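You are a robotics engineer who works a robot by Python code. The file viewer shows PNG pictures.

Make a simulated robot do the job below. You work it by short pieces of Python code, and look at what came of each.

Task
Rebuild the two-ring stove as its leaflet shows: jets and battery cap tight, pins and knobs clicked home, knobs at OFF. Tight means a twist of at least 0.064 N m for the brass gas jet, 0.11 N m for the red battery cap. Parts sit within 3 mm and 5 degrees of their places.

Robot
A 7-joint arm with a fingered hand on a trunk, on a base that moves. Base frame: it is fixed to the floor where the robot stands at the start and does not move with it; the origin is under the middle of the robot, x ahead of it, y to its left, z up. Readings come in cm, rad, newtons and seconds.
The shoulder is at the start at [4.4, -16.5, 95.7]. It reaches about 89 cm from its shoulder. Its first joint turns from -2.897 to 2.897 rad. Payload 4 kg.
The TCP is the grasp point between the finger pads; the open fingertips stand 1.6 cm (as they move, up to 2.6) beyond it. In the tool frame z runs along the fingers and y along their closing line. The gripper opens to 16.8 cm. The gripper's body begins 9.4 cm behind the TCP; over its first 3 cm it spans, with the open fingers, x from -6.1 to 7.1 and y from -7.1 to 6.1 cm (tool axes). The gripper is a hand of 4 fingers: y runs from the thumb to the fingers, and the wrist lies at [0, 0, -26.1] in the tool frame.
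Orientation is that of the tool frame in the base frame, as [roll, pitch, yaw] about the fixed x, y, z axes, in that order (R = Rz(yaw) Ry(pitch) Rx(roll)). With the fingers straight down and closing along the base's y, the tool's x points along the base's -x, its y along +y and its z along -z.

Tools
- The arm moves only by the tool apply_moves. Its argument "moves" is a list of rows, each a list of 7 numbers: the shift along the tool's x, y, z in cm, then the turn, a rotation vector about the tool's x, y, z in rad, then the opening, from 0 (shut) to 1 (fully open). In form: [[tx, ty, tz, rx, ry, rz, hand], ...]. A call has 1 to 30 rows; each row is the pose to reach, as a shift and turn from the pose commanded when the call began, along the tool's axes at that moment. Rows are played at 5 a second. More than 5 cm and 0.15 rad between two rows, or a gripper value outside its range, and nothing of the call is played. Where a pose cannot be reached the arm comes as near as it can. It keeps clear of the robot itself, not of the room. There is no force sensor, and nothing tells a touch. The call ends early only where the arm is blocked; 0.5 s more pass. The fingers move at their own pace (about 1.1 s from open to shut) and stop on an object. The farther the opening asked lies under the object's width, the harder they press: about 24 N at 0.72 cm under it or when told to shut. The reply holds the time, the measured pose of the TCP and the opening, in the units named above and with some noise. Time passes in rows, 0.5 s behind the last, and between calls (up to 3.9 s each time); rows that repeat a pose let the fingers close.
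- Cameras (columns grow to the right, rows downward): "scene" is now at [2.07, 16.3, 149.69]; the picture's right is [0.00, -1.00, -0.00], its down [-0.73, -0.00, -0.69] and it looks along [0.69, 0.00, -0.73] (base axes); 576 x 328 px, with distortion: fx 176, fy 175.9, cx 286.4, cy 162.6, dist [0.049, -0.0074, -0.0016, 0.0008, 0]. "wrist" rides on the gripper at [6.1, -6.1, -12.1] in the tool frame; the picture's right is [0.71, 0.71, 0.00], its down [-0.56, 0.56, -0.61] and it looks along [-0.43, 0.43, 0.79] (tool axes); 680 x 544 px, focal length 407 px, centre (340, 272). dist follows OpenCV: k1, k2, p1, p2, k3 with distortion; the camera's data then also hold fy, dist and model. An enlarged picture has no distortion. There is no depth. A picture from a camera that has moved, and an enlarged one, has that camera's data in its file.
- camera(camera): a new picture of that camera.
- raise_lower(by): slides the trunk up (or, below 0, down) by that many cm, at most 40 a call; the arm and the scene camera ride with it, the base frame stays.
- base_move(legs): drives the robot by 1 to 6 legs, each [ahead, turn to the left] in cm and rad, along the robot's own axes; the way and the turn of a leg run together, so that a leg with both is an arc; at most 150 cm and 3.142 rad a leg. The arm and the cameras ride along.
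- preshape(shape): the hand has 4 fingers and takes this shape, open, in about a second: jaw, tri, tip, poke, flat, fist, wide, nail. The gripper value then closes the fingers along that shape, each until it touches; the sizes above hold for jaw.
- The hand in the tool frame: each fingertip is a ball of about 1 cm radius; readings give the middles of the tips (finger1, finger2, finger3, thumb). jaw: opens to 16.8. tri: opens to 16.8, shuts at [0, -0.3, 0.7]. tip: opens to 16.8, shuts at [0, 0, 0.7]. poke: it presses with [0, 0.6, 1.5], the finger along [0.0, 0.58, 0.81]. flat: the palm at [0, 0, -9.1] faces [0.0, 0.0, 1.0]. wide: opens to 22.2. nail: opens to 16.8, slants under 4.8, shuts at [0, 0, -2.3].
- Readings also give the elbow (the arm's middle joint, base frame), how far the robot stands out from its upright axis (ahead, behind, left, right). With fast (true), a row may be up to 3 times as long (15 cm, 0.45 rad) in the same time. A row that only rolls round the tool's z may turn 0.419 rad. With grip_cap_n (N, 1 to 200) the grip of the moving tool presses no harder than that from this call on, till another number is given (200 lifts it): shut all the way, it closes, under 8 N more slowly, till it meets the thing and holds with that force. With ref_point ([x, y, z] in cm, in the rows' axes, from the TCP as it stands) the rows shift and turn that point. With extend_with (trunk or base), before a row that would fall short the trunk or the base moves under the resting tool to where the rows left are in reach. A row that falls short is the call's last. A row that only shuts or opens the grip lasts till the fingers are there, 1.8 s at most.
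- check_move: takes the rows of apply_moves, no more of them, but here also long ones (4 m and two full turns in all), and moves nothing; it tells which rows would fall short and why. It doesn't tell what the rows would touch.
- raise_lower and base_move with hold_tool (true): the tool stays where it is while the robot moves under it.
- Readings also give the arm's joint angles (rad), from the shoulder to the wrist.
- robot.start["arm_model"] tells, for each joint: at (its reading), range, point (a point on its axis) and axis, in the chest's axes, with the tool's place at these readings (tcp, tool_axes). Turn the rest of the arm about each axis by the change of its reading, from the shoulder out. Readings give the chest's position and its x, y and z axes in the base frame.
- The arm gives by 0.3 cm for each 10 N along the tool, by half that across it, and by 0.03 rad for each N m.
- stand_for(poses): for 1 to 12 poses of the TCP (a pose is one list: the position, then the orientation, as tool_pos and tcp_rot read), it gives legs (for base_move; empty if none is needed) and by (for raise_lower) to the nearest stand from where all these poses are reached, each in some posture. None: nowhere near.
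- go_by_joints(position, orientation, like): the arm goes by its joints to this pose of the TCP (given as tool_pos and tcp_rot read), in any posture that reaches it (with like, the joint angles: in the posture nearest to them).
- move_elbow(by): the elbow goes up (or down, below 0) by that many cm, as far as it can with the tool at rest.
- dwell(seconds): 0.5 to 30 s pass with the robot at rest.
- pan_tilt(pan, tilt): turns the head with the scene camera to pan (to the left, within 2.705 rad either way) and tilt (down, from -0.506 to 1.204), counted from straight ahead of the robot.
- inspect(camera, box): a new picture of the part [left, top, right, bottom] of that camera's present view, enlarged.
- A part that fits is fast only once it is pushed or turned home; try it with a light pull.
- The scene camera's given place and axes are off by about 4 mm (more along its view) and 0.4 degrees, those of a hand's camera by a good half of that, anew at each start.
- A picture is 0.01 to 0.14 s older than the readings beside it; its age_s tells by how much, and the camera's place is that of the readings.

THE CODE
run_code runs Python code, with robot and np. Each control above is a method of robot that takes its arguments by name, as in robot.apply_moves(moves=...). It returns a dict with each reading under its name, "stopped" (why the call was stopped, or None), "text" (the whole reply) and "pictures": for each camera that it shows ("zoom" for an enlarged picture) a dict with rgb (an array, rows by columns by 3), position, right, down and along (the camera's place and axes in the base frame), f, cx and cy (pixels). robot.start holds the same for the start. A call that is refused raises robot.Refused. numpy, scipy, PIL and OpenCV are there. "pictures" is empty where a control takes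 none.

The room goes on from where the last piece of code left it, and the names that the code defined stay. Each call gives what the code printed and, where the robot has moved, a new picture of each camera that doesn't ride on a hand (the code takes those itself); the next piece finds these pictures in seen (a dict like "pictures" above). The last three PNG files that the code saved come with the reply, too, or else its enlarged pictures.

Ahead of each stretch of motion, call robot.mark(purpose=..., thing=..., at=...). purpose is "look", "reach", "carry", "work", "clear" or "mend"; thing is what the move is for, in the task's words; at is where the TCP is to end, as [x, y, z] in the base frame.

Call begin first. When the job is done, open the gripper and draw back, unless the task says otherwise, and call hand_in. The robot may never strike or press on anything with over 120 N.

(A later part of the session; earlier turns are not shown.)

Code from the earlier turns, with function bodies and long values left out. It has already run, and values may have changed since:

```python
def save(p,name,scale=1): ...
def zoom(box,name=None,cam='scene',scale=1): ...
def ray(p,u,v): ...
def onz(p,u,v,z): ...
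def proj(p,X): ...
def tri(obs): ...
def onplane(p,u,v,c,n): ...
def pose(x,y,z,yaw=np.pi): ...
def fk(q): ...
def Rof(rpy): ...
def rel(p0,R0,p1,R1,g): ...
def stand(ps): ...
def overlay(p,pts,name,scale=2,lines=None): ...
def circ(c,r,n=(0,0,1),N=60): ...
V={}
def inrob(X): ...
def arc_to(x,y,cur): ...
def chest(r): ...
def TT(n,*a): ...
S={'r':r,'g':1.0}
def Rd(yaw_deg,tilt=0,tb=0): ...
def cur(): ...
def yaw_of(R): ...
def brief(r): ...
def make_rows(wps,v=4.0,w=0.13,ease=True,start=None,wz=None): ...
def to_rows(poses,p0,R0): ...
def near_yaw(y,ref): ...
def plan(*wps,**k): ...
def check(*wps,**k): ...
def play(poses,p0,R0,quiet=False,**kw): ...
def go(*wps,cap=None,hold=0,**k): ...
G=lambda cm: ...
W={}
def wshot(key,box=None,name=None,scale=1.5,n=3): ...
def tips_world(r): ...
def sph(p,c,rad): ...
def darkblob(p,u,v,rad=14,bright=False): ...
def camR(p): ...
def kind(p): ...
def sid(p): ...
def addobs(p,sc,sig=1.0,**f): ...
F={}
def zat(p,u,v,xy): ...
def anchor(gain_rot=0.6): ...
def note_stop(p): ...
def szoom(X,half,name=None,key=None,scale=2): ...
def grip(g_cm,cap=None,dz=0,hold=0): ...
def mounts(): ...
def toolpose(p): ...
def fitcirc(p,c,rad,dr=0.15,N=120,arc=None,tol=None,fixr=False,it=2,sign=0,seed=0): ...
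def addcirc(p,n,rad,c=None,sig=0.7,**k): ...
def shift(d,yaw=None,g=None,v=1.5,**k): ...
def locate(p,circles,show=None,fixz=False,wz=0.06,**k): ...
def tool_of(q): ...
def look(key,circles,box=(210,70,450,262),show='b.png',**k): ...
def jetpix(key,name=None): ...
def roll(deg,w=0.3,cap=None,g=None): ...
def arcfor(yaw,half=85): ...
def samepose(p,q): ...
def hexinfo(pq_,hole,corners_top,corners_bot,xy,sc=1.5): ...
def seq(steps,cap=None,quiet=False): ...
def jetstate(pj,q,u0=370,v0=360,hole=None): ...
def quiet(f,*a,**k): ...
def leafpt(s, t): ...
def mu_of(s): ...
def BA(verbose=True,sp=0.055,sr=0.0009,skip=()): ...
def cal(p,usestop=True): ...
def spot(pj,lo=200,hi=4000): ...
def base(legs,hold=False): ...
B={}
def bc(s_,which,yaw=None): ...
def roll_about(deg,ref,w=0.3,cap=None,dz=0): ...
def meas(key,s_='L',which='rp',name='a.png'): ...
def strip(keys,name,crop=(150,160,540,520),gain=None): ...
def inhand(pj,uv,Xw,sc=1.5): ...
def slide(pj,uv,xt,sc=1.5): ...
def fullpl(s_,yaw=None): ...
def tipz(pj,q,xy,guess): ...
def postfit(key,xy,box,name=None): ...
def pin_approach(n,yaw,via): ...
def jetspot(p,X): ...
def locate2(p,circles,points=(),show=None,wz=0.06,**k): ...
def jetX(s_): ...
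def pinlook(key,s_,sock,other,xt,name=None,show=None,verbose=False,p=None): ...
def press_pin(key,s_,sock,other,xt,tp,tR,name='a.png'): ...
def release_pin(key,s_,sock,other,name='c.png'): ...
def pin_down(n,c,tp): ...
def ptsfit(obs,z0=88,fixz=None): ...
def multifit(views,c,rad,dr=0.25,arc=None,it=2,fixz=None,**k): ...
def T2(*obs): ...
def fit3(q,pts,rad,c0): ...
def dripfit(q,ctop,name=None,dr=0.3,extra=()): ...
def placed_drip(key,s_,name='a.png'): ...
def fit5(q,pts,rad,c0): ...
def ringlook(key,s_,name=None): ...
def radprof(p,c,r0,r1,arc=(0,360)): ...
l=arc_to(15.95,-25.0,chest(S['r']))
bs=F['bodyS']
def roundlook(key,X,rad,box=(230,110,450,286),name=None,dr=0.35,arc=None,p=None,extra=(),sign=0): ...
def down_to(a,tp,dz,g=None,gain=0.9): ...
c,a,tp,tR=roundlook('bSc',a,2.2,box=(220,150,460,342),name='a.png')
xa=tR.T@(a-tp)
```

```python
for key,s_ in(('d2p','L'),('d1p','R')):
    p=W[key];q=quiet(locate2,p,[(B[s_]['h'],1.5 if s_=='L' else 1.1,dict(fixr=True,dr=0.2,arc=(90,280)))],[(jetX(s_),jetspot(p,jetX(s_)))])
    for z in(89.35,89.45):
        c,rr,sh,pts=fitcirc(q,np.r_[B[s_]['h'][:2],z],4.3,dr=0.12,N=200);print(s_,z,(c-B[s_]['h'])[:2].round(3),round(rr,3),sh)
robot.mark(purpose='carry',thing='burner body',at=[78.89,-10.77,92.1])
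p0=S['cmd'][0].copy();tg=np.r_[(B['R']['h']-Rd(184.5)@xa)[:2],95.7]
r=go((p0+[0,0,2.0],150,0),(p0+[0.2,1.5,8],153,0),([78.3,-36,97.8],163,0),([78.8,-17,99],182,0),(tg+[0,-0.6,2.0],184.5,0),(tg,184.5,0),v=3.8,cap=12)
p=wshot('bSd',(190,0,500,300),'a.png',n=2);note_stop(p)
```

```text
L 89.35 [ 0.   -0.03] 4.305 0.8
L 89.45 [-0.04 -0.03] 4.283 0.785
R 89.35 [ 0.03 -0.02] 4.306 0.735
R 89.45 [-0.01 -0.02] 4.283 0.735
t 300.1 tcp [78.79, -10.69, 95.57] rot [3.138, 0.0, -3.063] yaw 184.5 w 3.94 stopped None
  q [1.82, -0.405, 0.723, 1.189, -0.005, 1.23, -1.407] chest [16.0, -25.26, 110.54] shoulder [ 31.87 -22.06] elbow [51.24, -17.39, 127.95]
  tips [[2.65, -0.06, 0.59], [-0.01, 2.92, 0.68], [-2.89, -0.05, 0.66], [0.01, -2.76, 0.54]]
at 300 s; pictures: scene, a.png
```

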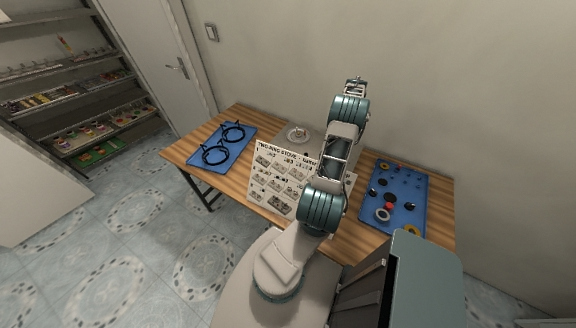

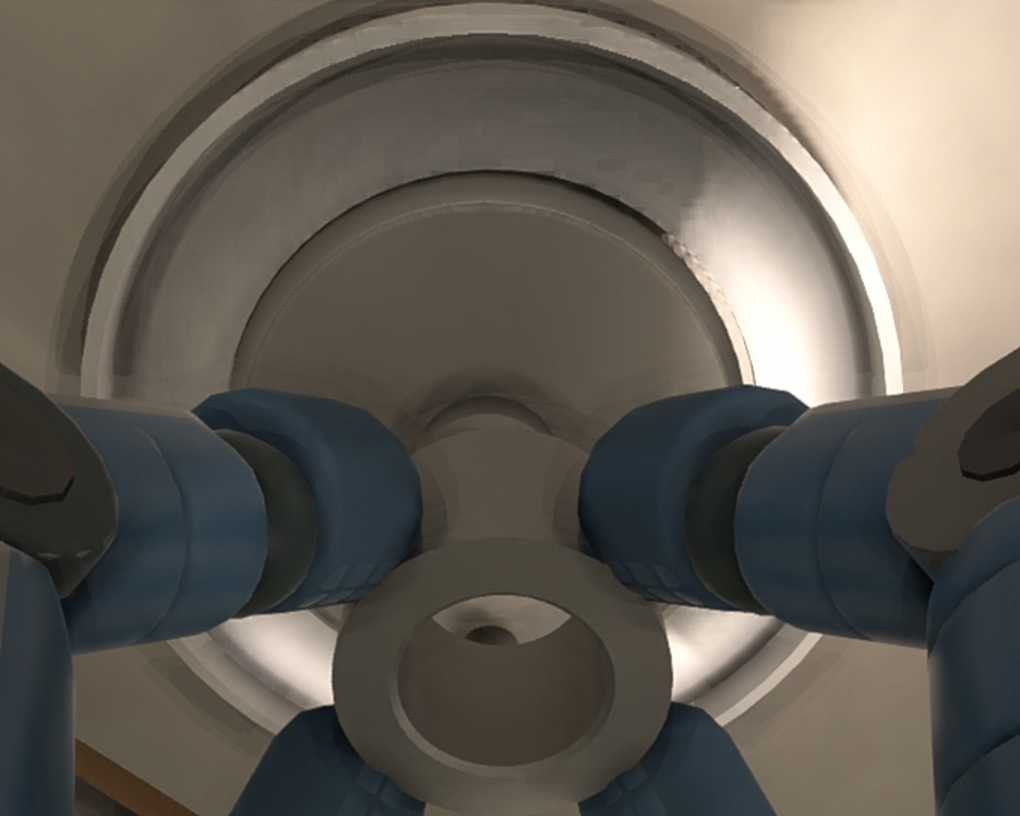

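```python
DR={'L':(np.array([77.08,12.2,89.15]),np.array([77.06,12.2,90.29])),'R':(np.array([78.83,-10.75,89.18]),np.array([78.81,-10.75,90.31]))}
def burnloc(p,s_,half=80,show=None,verbose=True,use='pht'):
    b=S['yaw']+45;arc=(b-half,b+half);cs=[]
    if 'p' in use: cs.append((np.r_[B[s_]['h'][:2]+[0.005,-0.02],89.38],4.299,dict(fixr=True,dr=0.2,arc=arc)))
    if 'h' in use: cs.append((DR[s_][0],4.71,dict(fixr=True,dr=0.2,arc=arc)))
    if 't' in use: cs.append((DR[s_][1],6.82,dict(fixr=True,dr=0.2,arc=arc)))
    return (locate2 if verbose else (lambda *a,**k:quiet(locate2,*a,**k)))(p,cs,show=show)
q=burnloc(p,'R',show='b.png');tp,tR=tool_of(q)
c,rr,sh,pts=fitcirc(q,tp+tR@xa,2.2,dr=0.2,fixr=True,N=160);a,e=fit3(q,pts,2.2,c);print(a,e,sh,tR.T@(a-tp),'top-boss',a-B['R']['h'],fit5(q,pts,2.2,a))
b_=S['yaw']+45
overlay(q,[pts,circ(a-[0,0,3.0],2.2),circ(B['R']['h']-[0,0,0.2],1.3),circ(B['R']['h']-[0,0,1.04],1.3),circ(a-[0,0,3.0],1.35)],'a.png',1.5)
```

```text
circ [ 78.9  -10.78  89.38] d [ 0.02 -0.03] r 4.291/4.299 share 1.03
   circ [ 78.83 -10.75  89.18] d [0.06 0.03] r 4.711/4.710 share 0.93
   circ [ 78.81 -10.75  90.31] d [0.07 0.  ] r 6.807/6.820 share 0.81
   shift [-0.061, -0.011, 0.092]
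[ 78.75 -10.61  96.17] 0.007954186782828356 0.7625 [-0.08  0.08 -0.46] top-boss [-0.14  0.15  5.75] (array([ 78.75, -10.61,  96.17]), array([-0.01,  0.09]), np.float64(0.007908131775123124))
at 300 s; pictures: b.png, a.png
```

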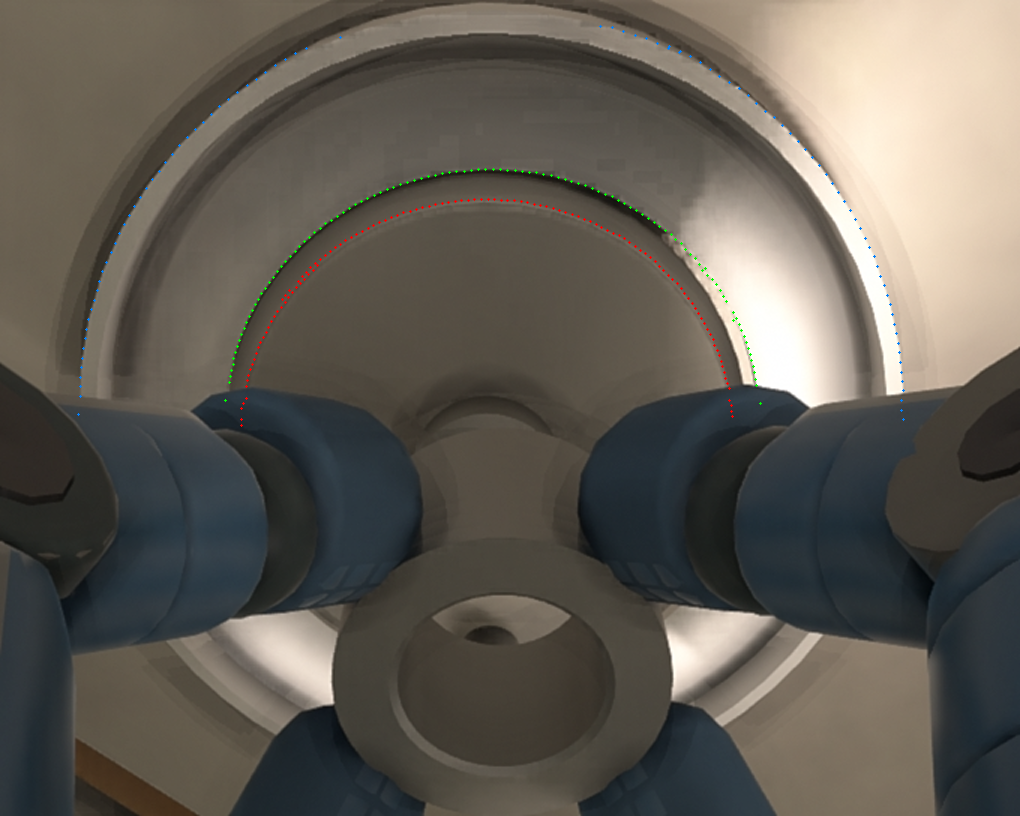

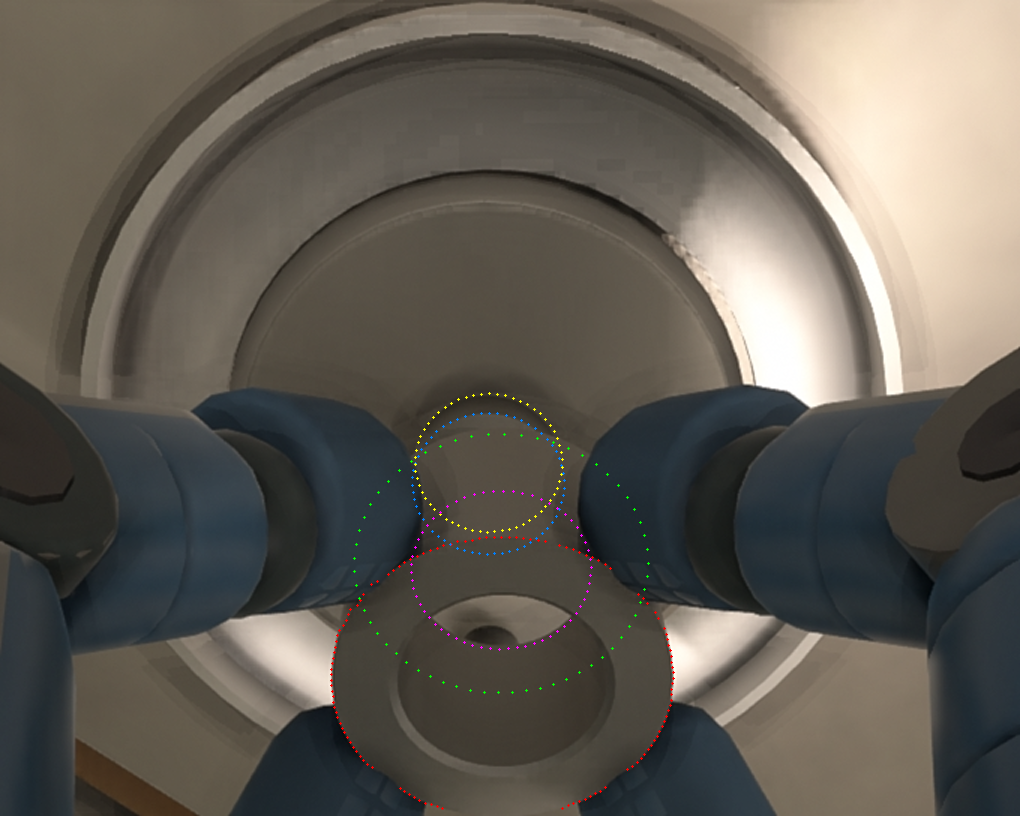

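```python
xa=tR.T@(a-tp)
def partlook(key,s_,rad,name=None,use='ph',box=(190,20,500,320),extra=lambda a:[],verbose=False,half=80):
    p=wshot(key,box,n=2);note_stop(p);q=burnloc(p,s_,verbose=verbose,use=use,half=half);tp,tR=tool_of(q)
    c,rr,sh,pts=fitcirc(q,tp+tR@xa,rad,dr=0.25,fixr=True,N=160);a,e=fit3(q,pts,rad,c);tl=fit5(q,pts,rad,a)[1]
    print('top-boss',(a-B[s_]['h']).round(3),'in hand',(tR.T@(a-tp)).round(2),'tilt',tl.round(1),'share %.2f rms %.3f'%(sh,e),'act-cmd',(tp-S['cmd'][0]).round(2))
    if name: overlay(q,[pts]+extra(a),name,1.5)
    return a-B[s_]['h'],q
e=a-B['R']['h']
r=seq([('d',[-e[0],-e[1],-0.7],0.8),('d',[0,0,3.55-e[2]+0.7],0.8)],cap=12,quiet=True)
e,q=partlook('bSe','R',2.2,'a.png',verbose=True,extra=lambda a:[circ(a-[0,0,3.2],2.2)])
```

```text
circ [ 78.9  -10.78  89.38] d [-0.03  0.03] r 4.319/4.299 share 1.00
   circ [ 78.83 -10.75  89.18] d [-0.03  0.01] r 4.706/4.710 share 0.87
   shift [0.04, -0.011, -0.033]
top-boss [ 0.24 -0.02  3.26] in hand [-0.06  0.06 -0.48] tilt [ 0.1 -0.2] share 0.86 rms 0.010 act-cmd [ 0.09  0.17 -0.3 ]
at 301 s; pictures: scene, a.png
```

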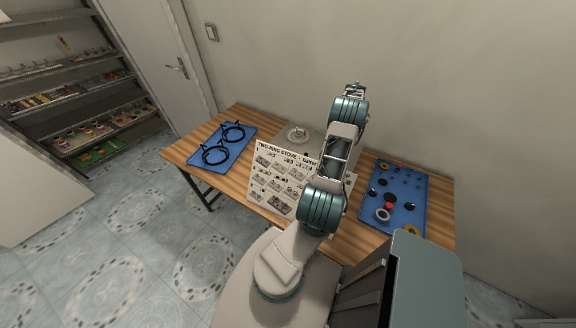

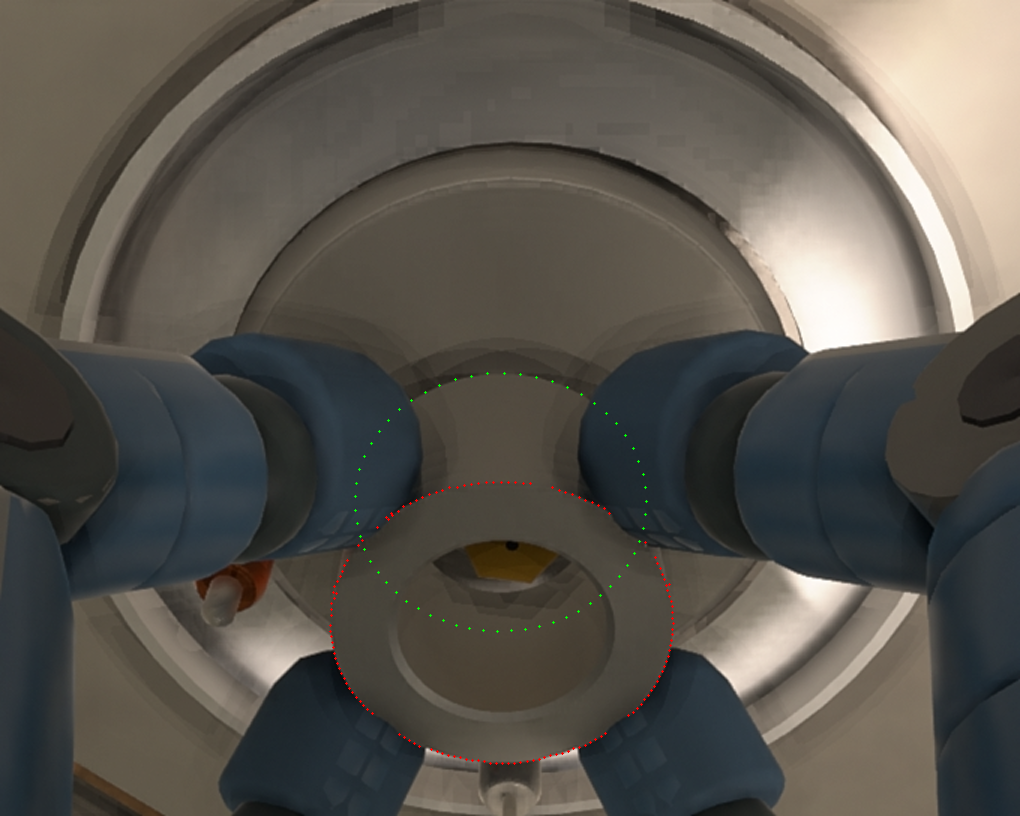

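```python
brief(S['r']);print(S['cmd'][0])
pz=wshot('bSe_z',(305,195,385,259),'b.png',n=2)
p=W['bSe'];print(tool_of(cal(p,usestop=False))[0],tool_of(cal(pz,usestop=False))[0])
q1=burnloc(p,'R',use='pht',show='a.png',half=75)
print(tool_of(q1)[0]);print(proj(samepose(pz,q1),jetX('R'))*1.5)
```

```text
t 301.2 tcp [79.02, -10.8, 93.17] rot [3.138, 0.0, -3.063] yaw 184.5 w 3.97 stopped None
  q [1.82, -0.4, 0.763, 1.204, -0.005, 1.176, -1.412] chest [16.0, -25.25, 110.54] shoulder [ 31.87 -22.05] elbow [52.21, -17.28, 126.9]
  tips [[2.65, -0.06, 0.59], [-0.07, 2.93, 0.61], [-2.89, -0.05, 0.66], [0.01, -2.76, 0.54]]
[ 78.98 -11.01  93.5 ]
[ 79.03 -10.84  93.24] [ 79.03 -10.84  93.24]
   circ [ 78.9  -10.78  89.38] d [-0.04  0.01] r 4.310/4.299 share 1.21
   circ [ 78.83 -10.75  89.18] d [-0.03  0.02] r 4.711/4.710 share 0.94
   circ [ 78.81 -10.75  90.31] d [-0.02  0.  ] r 6.809/6.820 share 0.65
   shift [0.023, -0.014, 0.056]
[ 79.05 -10.85  93.3 ]
[[524.89 322.78]]
at 301 s; pictures: b.png, a.png
```

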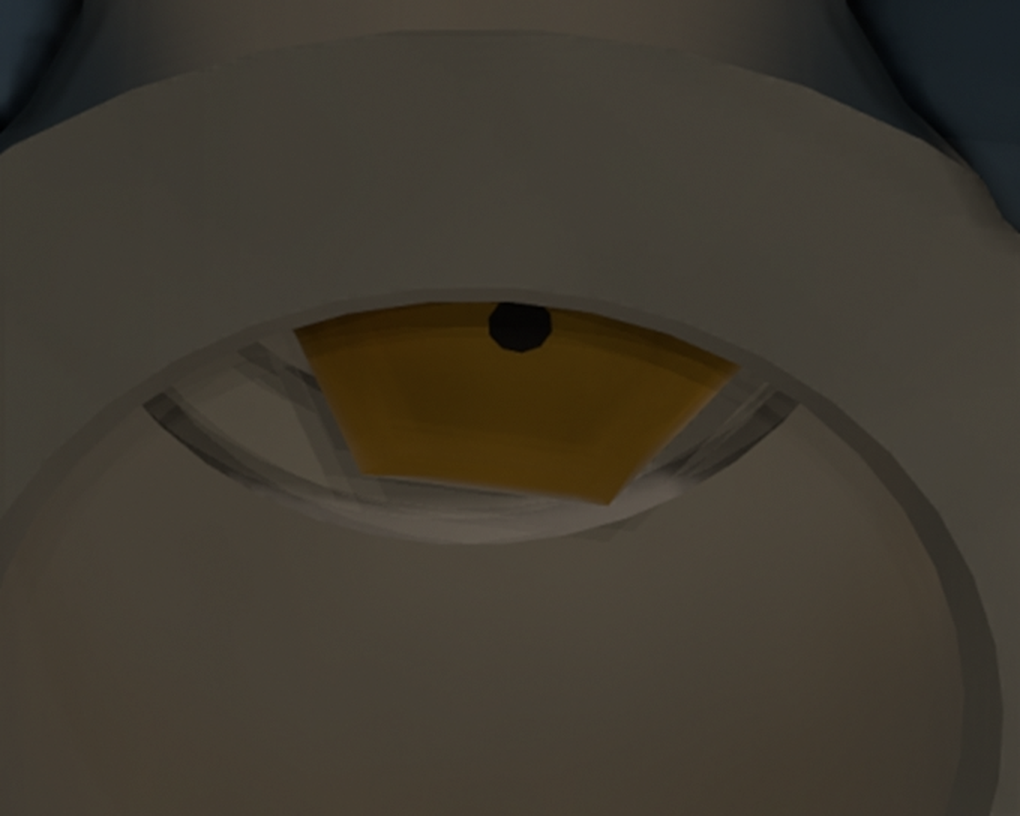

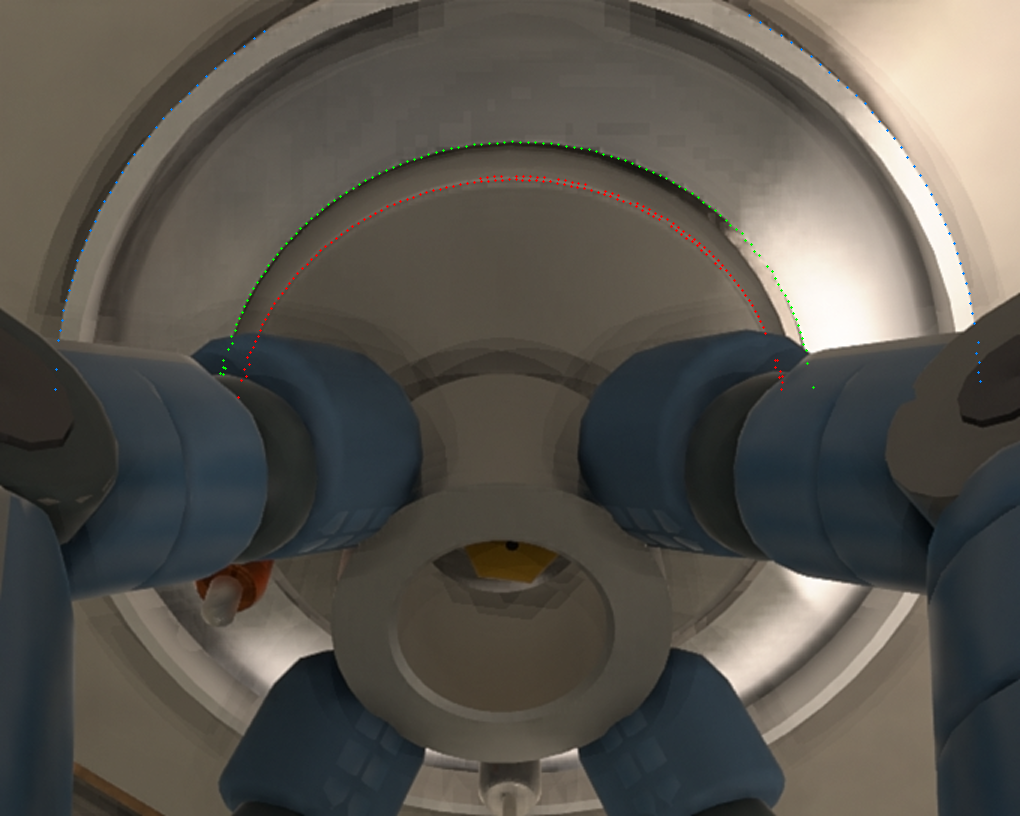

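```python
r=seq([('d',[-0.24,0.02,0]),('d',[0,0,-0.2])],cap=12,quiet=True)
e,q=partlook('bSf','R',2.2,use='pht',half=72)
print(S['r']['tool_pos'])
if np.hypot(*e[:2])<0.16:
    r=seq([('d',[-e[0]*0.7,-e[1]*0.7,-0.3],0.4),('d',[0,0,2.14-e[2]+0.3-0.05],0.35)],cap=12)
    e,q=partlook('bSg','R',2.2,'a.png',use='pht',half=72)
```

```text
top-boss [-0.12 -0.14  3.26] in hand [-0.06  0.06 -0.48] tilt [0.1 0. ] share 0.89 rms 0.010 act-cmd [-0.03  0.02 -0.1 ]
[78.68, -10.97, 93.09]
at 302 s; pictures: scene, 830_zoom.png, 831_zoom.png
```

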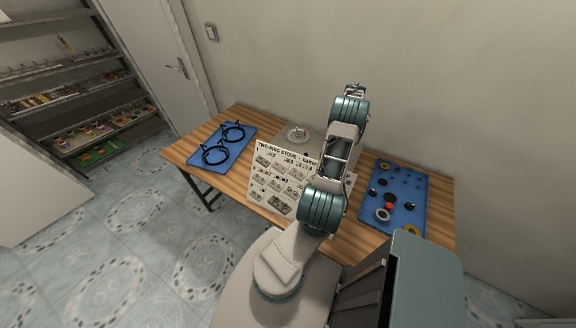

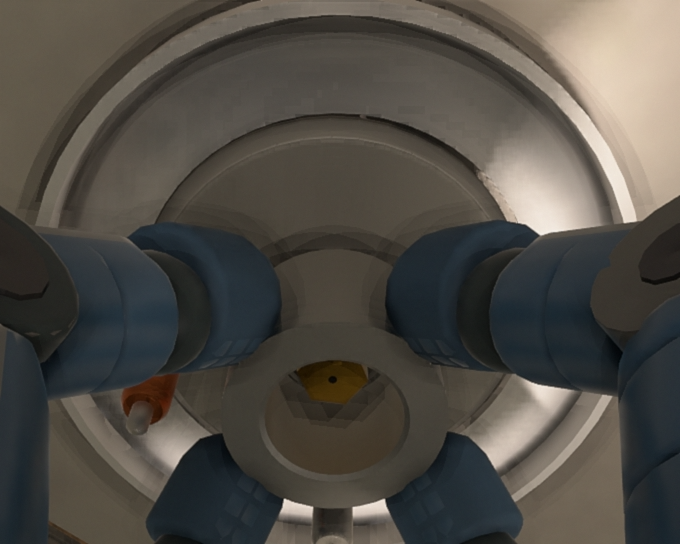

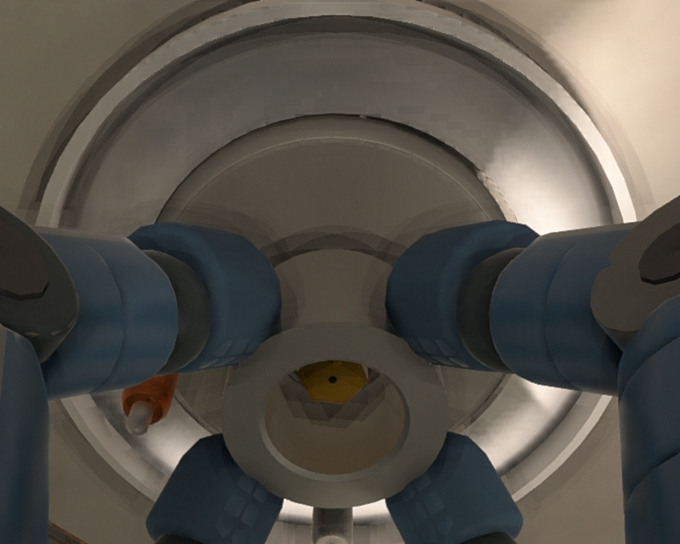

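```python
r=seq([('d',[0.07,0.09,-0.3],0.4),('d',[0,0,2.14-e[2]+0.3-0.05],0.35)],cap=12)
e,q=partlook('bSg','R',2.2,'a.png',use='pht',half=70,extra=lambda a:[circ(a-[0,0,3.2],2.2)])
```

```text
t 303.4 tcp [78.86, -10.85, 92.24] rot [3.138, 0.0, -3.063] yaw 184.5 w 3.93 stopped None
  q [1.822, -0.405, 0.768, 1.234, -0.003, 1.138, -1.41] chest [15.97, -25.26, 110.54] shoulder [ 31.84 -22.09] elbow [52.08, -17.33, 126.92]
  tips [[2.65, -0.06, 0.59], [-0.07, 2.93, 0.61], [-2.89, -0.05, 0.66], [0.01, -2.76, 0.54]]
top-boss [-0.04  0.01  2.27] in hand [-0.05  0.06 -0.5 ] tilt [-0. -0.] share 0.89 rms 0.009 act-cmd [-0.01  0.09  0.06]
at 303 s; pictures: scene, a.png
```

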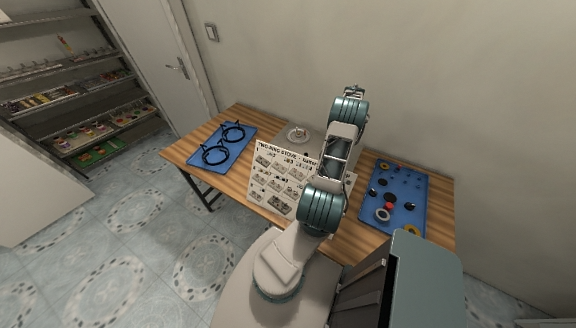

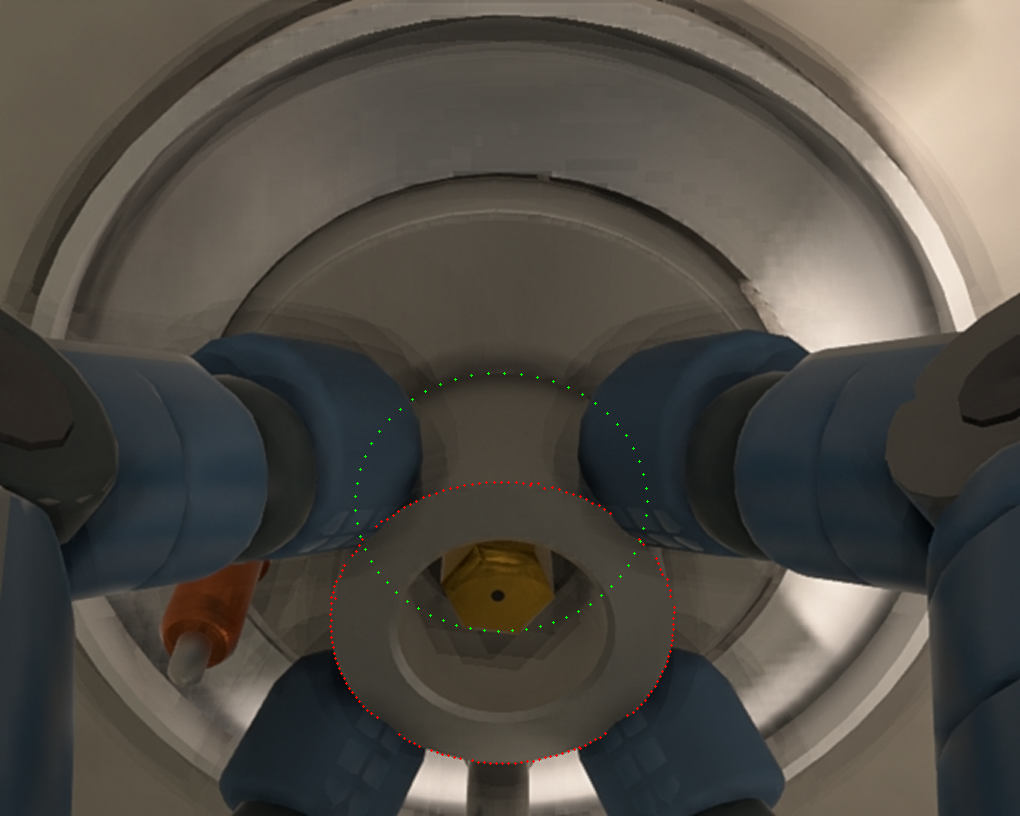

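```python
robot.mark(purpose='clear',thing='burner body',at=[78.85,-10.85,97])
r=seq([('d',[0,0,0.12]),('g',7.0),('d',[0,0,4.6],1.6)],cap=12,quiet=True)
def placed(key,s_,rad,ztop,name='a.png',box=(190,0,500,280)):
    p=wshot(key,box,n=2);note_stop(p);q=burnloc(p,s_,verbose=False,use='pht',half=75)
    c,rr,sh,pts=fitcirc(q,np.r_[B[s_]['h'][:2],ztop],rad,dr=0.25,fixr=True,N=160);a,e=fit3(q,pts,rad,c)
    print('placed: top',a.round(2),'off',(a-B[s_]['h']).round(2),'tilt',fit5(q,pts,rad,a)[1].round(1),'share %.2f rms %.3f'%(sh,e));overlay(q,[pts],name,1.5);return a
TOP={};TOP['bodyS']=placed('bSp','R',2.2,92.65)
bl=F['bodyL']+[0,0,0.1]
robot.mark(purpose='reach',thing='burner body',at=[float(bl[0]),float(bl[1]),83.7])
r=go(([78,-15,98.5],178,G(7.6)),([73,-30,97.5],150,G(8.4)),([62,-41,93.5],126,G(8.4)),([bl[0],bl[1],88.3],123,G(8.4)))
c,a,tp,tR=roundlook('bLa',bl,2.8,box=(210,100,470,308),name='b.png')
```

```text
placed: top [ 78.81 -10.78  92.72] off [-0.08 -0.02  2.3 ] tilt [-0.2 -0.1] share 0.92 rms 0.010
t 308.7 tcp [58.92, -42.03, 88.17] rot [3.139, 0.002, 2.144] yaw 122.8 w 8.34 stopped None
  q [2.288, -0.229, 0.323, 2.138, -0.002, 0.675, -0.981] chest [15.98, -25.27, 110.49] shoulder [ 28.84 -29.15] elbow [39.66, -33.9, 134.4]
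  tips [[5.18, 0.02, 0.6], [0.02, 5.13, 0.6], [-5.17, -0.01, 0.67], [-0.04, -5.15, 0.56]]
at given z [ 58.98 -42.14  84.04] r 2.807 share 1.00 | free z [ 58.96 -42.14  84.08] rms 0.004 | minus tool [ 0.12 -0.1  -4.15] [ 0.1  -0.09 -4.11]
at 309 s; pictures: scene, a.png, b.png
```

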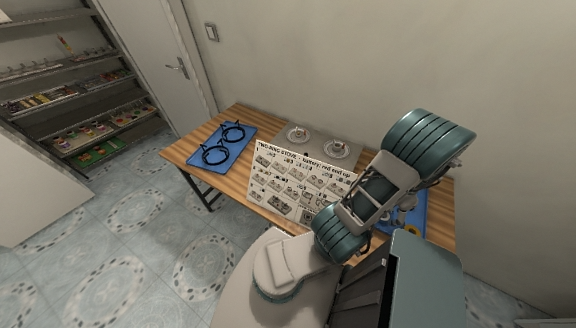

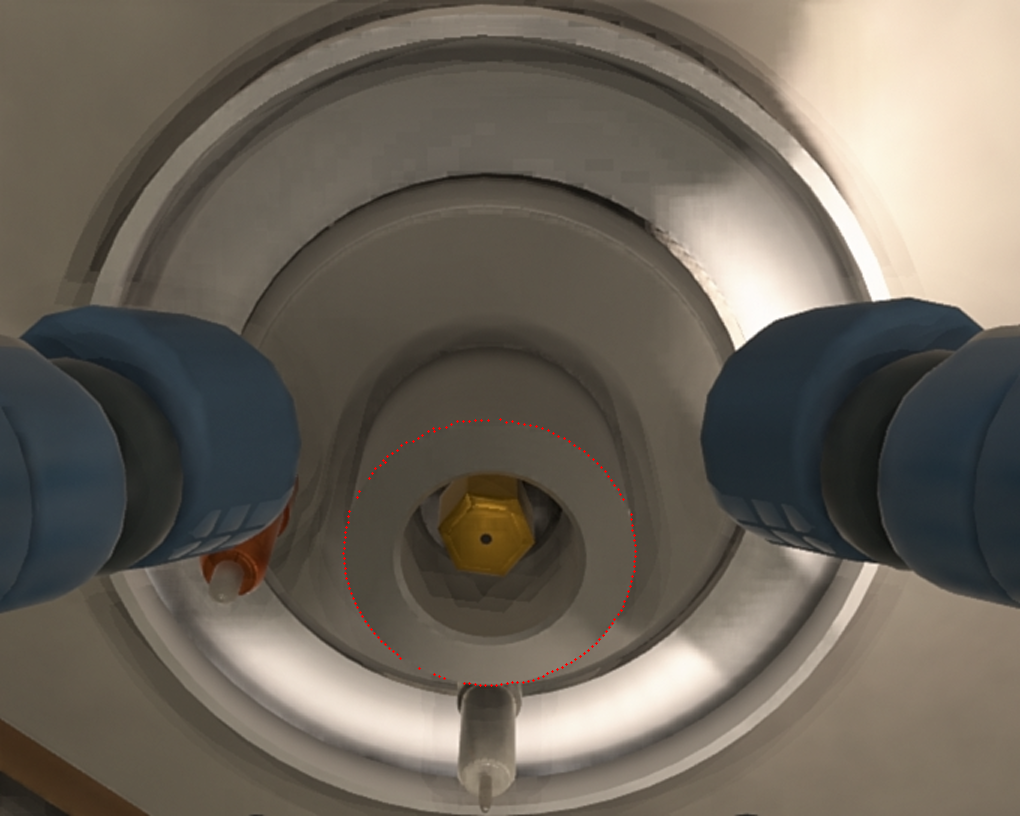

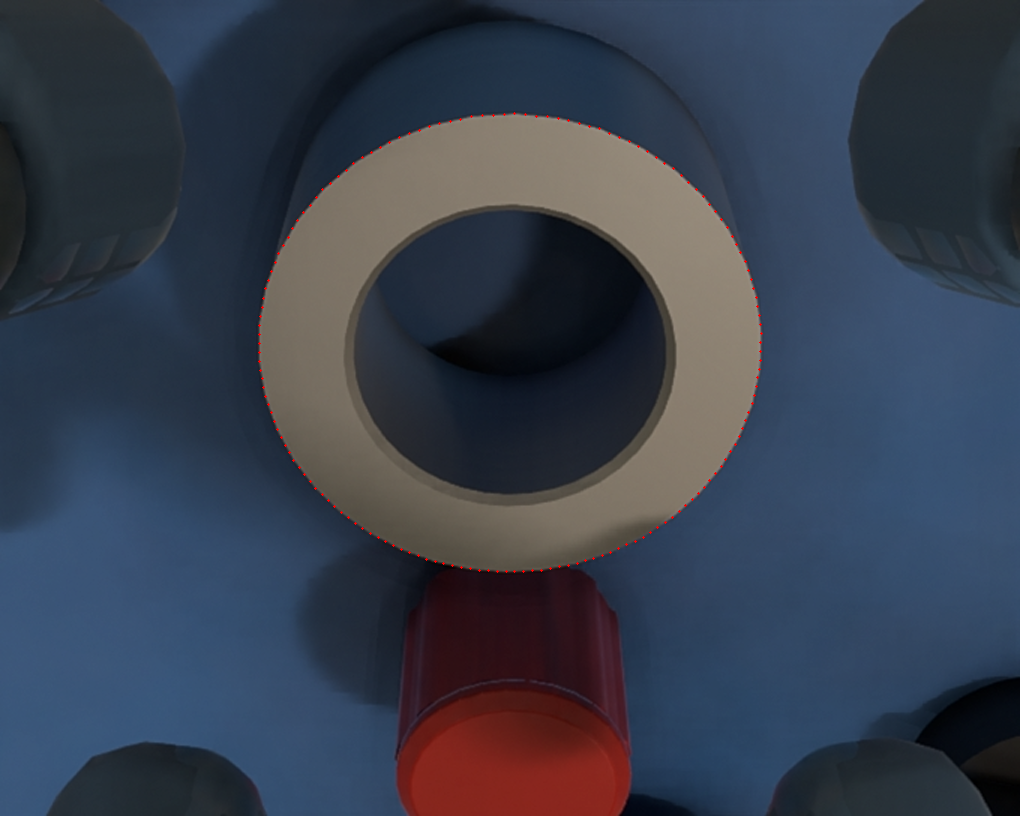

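```python
down_to(a,tp,-0.3)
c,a,tp,tR=roundlook('bLb',a,2.8,box=(200,130,480,354))
assert np.hypot(*(a-tp)[:2])<0.35
r=seq([('g',0),('h',1)],cap=12)
c,a,tp,tR=roundlook('bLc',a,2.8,box=(200,130,480,354),name='b.png');xa=tR.T@(a-tp);print(xa)
assert 4.6<r['grip_width']<5.8
robot.mark(purpose='carry',thing='burner body',at=[77.13,12.15,92.2])
p0=S['cmd'][0].copy();tg=np.r_[(B['L']['h']-Rd(184.5)@xa)[:2],94.6]
r=go((p0+[0,0,2.0],123,0),(p0+[1.0,0.2,7],124,0),([69,-36,97.5],135,0),([76,-18,99.5],156,0),([77,4,99.3],180,0),(tg+[0,-0.7,3.2],184.5,0),(tg,184.5,0),v=3.8,cap=12)
e,q=partlook('bLd','L',2.8,'a.png',use='pht',half=70,verbose=True,extra=lambda a:[circ(a-[0,0,3.2],2.8)])
```

```text
t 309.7 tcp [59.16, -42.11, 83.73] rot [3.141, 0.002, 2.144] yaw 122.8 w 8.34 stopped None
  q [2.278, -0.216, 0.459, 2.138, -0.002, 0.541, -0.983] chest [15.99, -25.27, 110.49] shoulder [ 28.94 -29.02] elbow [42.64, -35.11, 132.14]
  tips [[5.18, 0.02, 0.6], [0.02, 5.13, 0.6], [-5.17, -0.01, 0.67], [-0.04, -5.15, 0.56]]
at given z [ 58.92 -42.2   84.08] r 2.780 share 1.00 | free z [ 58.98 -42.22  84.  ] rms 0.005 | minus tool [-0.2  -0.09  0.42] [-0.15 -0.11  0.34]
t 311.6 tcp [59.15, -42.09, 83.75] rot [3.139, 0.003, 2.144] yaw 122.8 w 5.34 stopped None
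  q [2.278, -0.216, 0.457, 2.14, -0.002, 0.539, -0.983] chest [15.99, -25.26, 110.49] shoulder [ 28.94 -29.01] elbow [42.58, -34.88, 132.44]
  tips [[3.4, 0.0, 0.57], [0.01, 3.35, 0.75], [-3.47, -0.07, 0.72], [0.05, -3.58, 0.57]]
at given z [ 58.97 -42.18  84.  ] r 2.798 share 0.85 | free z [ 58.98 -42.19  83.99] rms 0.004 | minus tool [-0.15 -0.09  0.31] [-0.14 -0.09  0.3 ]
[-0.   -0.17 -0.3 ]
t 316.1 tcp [77.29, 12.55, 94.49] rot [3.138, 0.001, -3.067] yaw 184.3 w 5.34 stopped None
  q [1.356, -0.23, 1.033, 0.672, -0.019, 1.435, -1.101] chest [15.99, -25.26, 110.53] shoulder [ 31.37 -14.44] elbow [52.4, -2.28, 120.99]
  tips [[3.4, 0.0, 0.57], [-0.02, 3.31, 0.51], [-3.42, 0.03, 0.64], [0.05, -3.58, 0.57]]
   circ [77.13 12.13 89.38] d [-0.14 -0.05] r 4.280/4.299 share 1.08
   circ [77.08 12.2  89.15] d [-0.12  0.01] r 4.704/4.710 share 0.96
   circ [77.06 12.2  90.29] d [-0.1   0.02] r 6.813/6.820 share 0.56
   shift [0.106, -0.011, 0.12]
top-boss [0.31 0.15 4.52] in hand [-0.02 -0.17 -0.31] tilt [-0.  -0.1] share 0.86 rms 0.007 act-cmd [0.29 0.16 0.03]
at 316 s; pictures: scene, b.png, a.png
```

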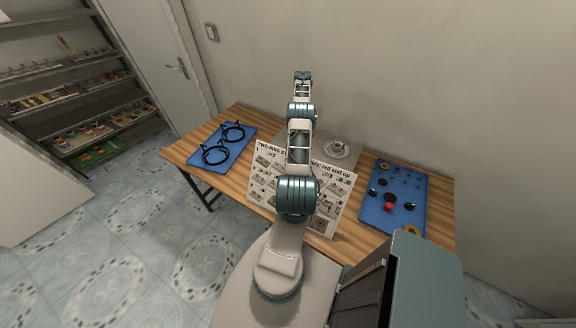

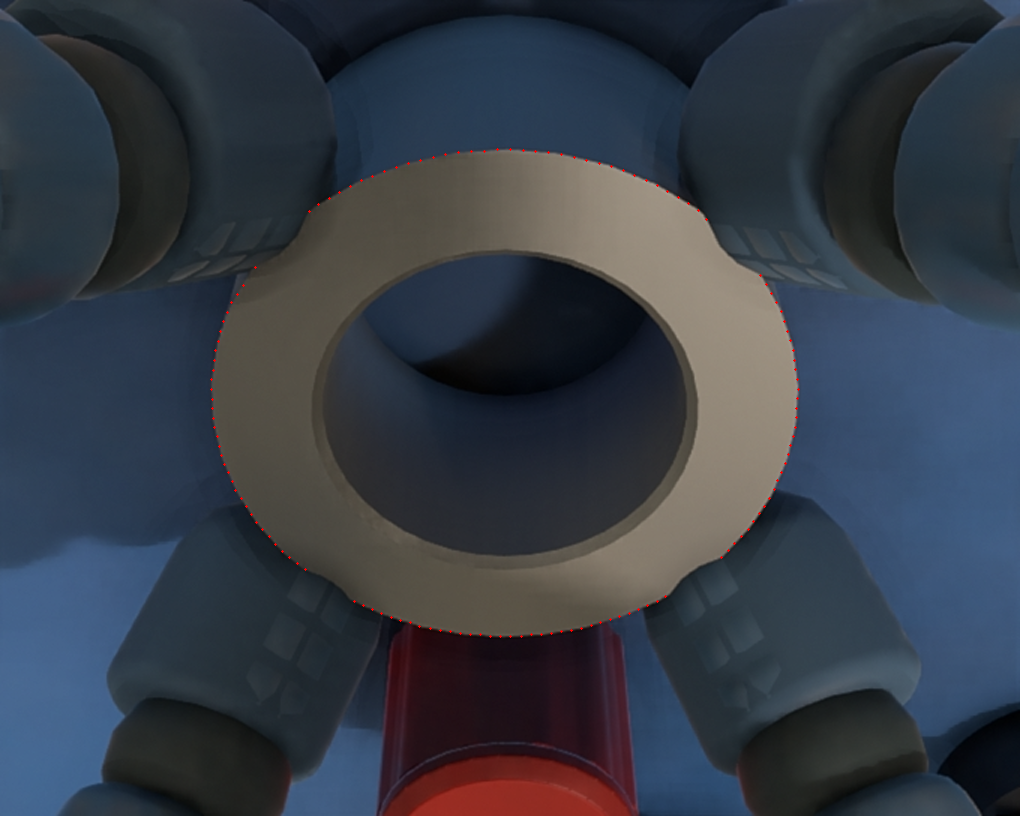

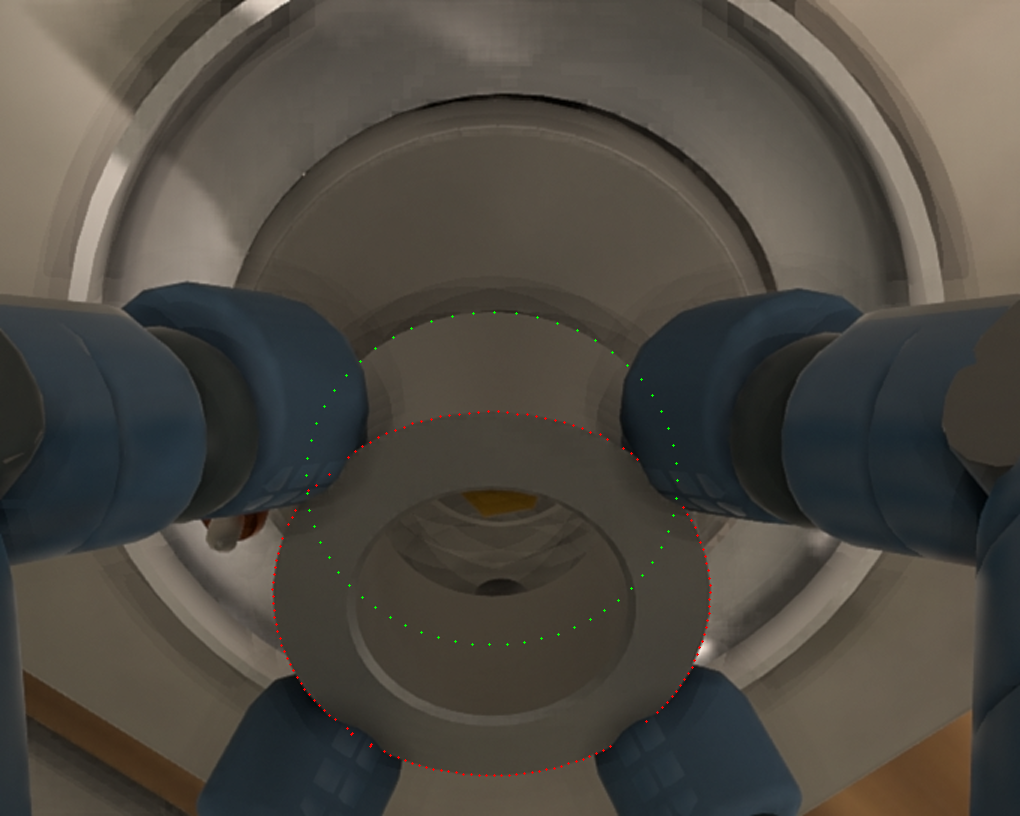

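```python
r=seq([('d',[-e[0]*0.75,-e[1]*0.75,-0.4],0.8),('d',[0,0,3.45-e[2]+0.4],0.7)],cap=12,quiet=True)
e,q=partlook('bLe','L',2.8,'b.png',use='pht',half=68)
if np.hypot(*e[:2])<0.22:
    r=seq([('d',[-e[0]*0.6,-e[1]*0.6,-0.3],0.4),('d',[0,0,2.25-e[2]+0.3-0.08],0.35)],cap=12)
    e,q=partlook('bLf','L',2.8,'a.png',use='pht',half=65,extra=lambda a:[circ(a-[0,0,3.2],2.8)])
```

```text
top-boss [-0.05  0.09  3.51] in hand [-0.02 -0.17 -0.31] tilt [0. 0.] share 0.82 rms 0.007 act-cmd [0.17 0.2  0.09]
t 318.3 tcp [77.02, 12.28, 92.27] rot [3.139, 0.001, -3.063] yaw 184.5 w 5.35 stopped None
  q [1.417, -0.311, 1.031, 0.745, -0.014, 1.363, -1.089] chest [16.05, -25.28, 110.28] shoulder [ 31.7  -15.44] elbow [52.1, -2.84, 120.73]
  tips [[3.4, 0.0, 0.57], [-0.02, 3.31, 0.51], [-3.42, 0.03, 0.64], [0.05, -3.58, 0.57]]
top-boss [-0.05 -0.04  2.26] in hand [-0.01 -0.17 -0.32] tilt [0.  0.1] share 0.80 rms 0.008 act-cmd [0.15 0.14 0.17]
at 318 s; pictures: scene, b.png, a.png
```

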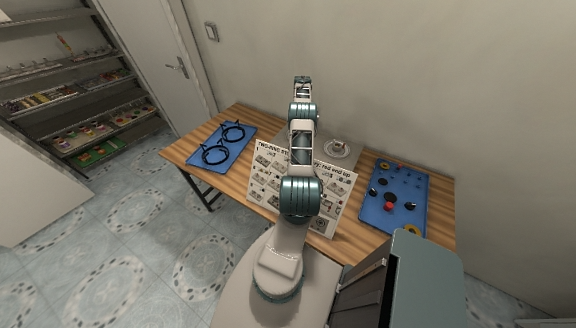

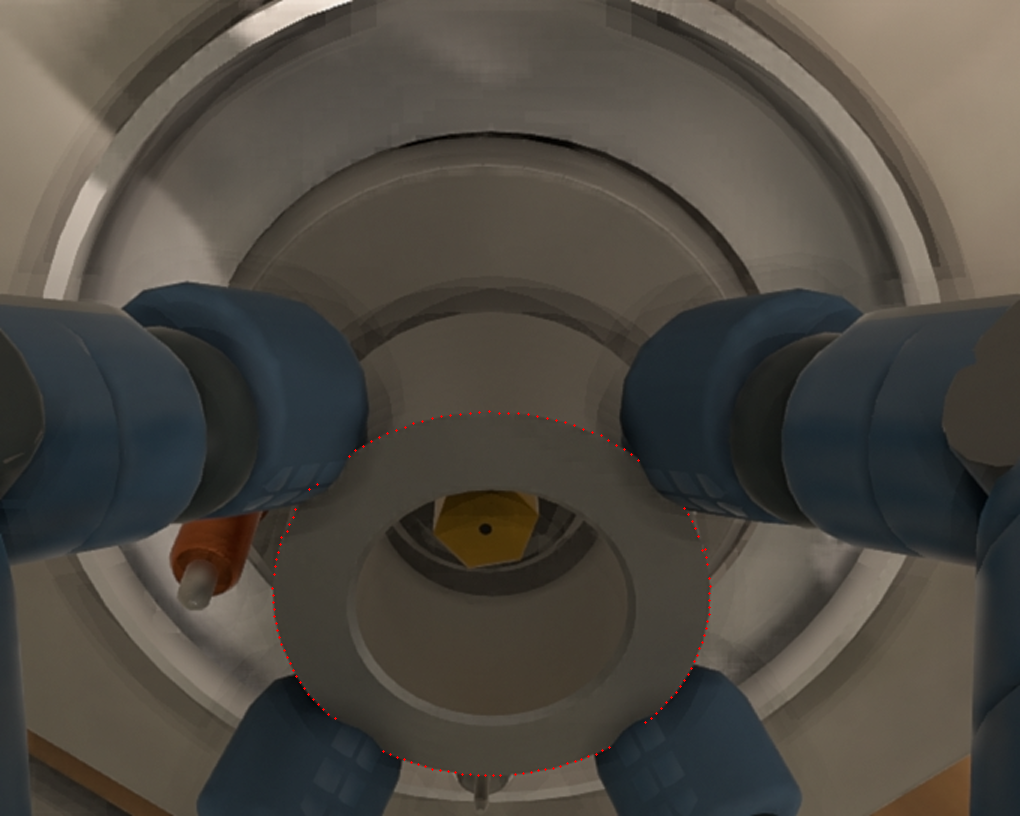

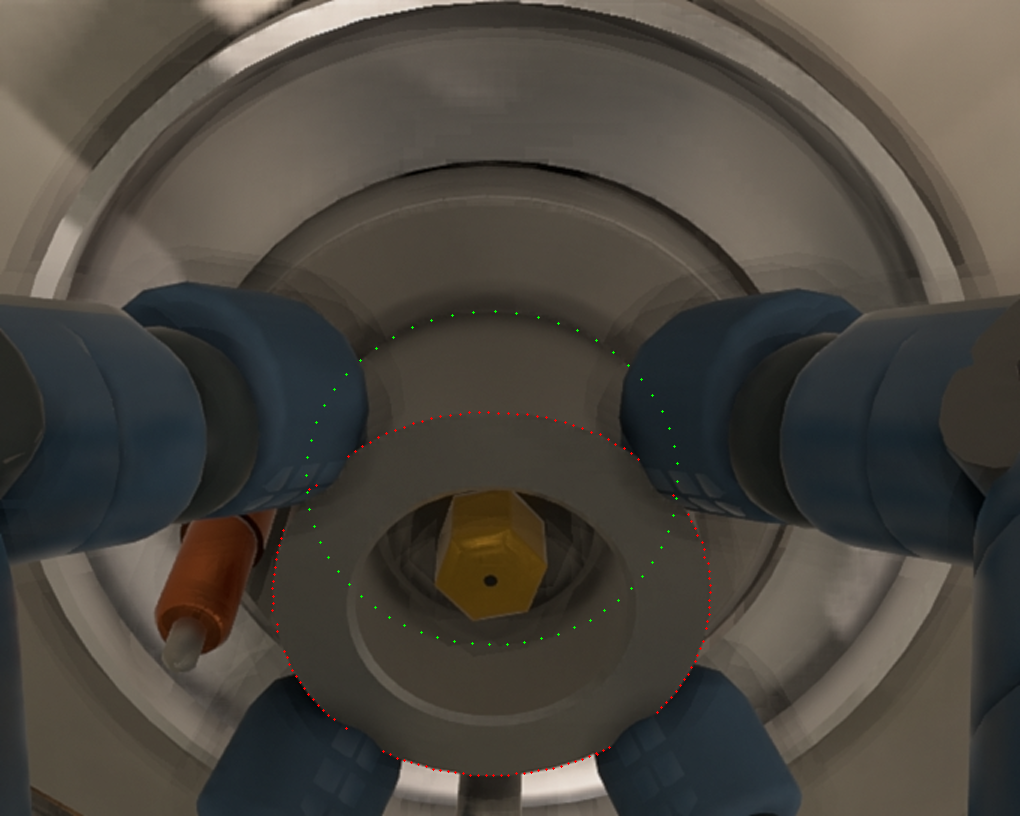

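```python
robot.mark(purpose='clear',thing='burner body',at=[77.1,12.2,97])
r=seq([('d',[0,0,0.1]),('g',8.2),('d',[0,0,4.6],1.6)],cap=12,quiet=True)
TOP['bodyL']=placed('bLp','L',2.8,92.68,box=(180,0,510,300))
def OZ(p,uv,z,s=2):
    o,d=ray(cal(p),(uv[0]+.5)/s-.5,(uv[1]+.5)/s-.5);return o+d*(z-o[2])/d[2]
szoom([60,-54,82],22,'b.png','ringL_M',scale=2)
szoom([88,-38,82],22,'c.png','ringS_M',scale=2)
for z in (81.8,82.2):
    print(z,[OZ(V['D_near'],uv,z).round(1).tolist() for uv in [(975,5),(1062,300),(255,602),(1000,480),(73,5),(100,300)]])
    print(z,[OZ(V['D_far'],uv,z).round(1).tolist() for uv in [(100,181),(930,73),(68,215),(110,645),(980,100),(1135,645)]])
```

```text
placed: top [77.08 12.11 92.73] off [-0.05 -0.04  2.31] tilt [-0.1 -0. ] share 0.91 rms 0.010
81.8 [[70.2, -57.7, 81.8], [59.8, -58.6, 81.8], [52.7, -37.2, 81.8], [54.4, -56.3, 81.8], [72.8, -32.6, 81.8], [62.5, -33.4, 81.8]]
81.8 [[94.5, -31.7, 81.8], [96.5, -54.5, 81.8], [93.2, -30.9, 81.8], [77.5, -32.1, 81.8], [95.2, -55.8, 81.8], [74.8, -57.5, 81.8]]
82.2 [[69.8, -57.6, 82.2], [59.5, -58.6, 82.2], [52.4, -37.3, 82.2], [54.1, -56.2, 82.2], [72.4, -32.7, 82.2], [62.2, -33.4, 82.2]]
82.2 [[94.0, -31.8, 82.2], [96.0, -54.5, 82.2], [92.7, -30.9, 82.2], [77.1, -32.2, 82.2], [94.7, -55.7, 82.2], [74.5, -57.5, 82.2]]
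at 321 s; pictures: scene, a.png, b.png, c.png
```

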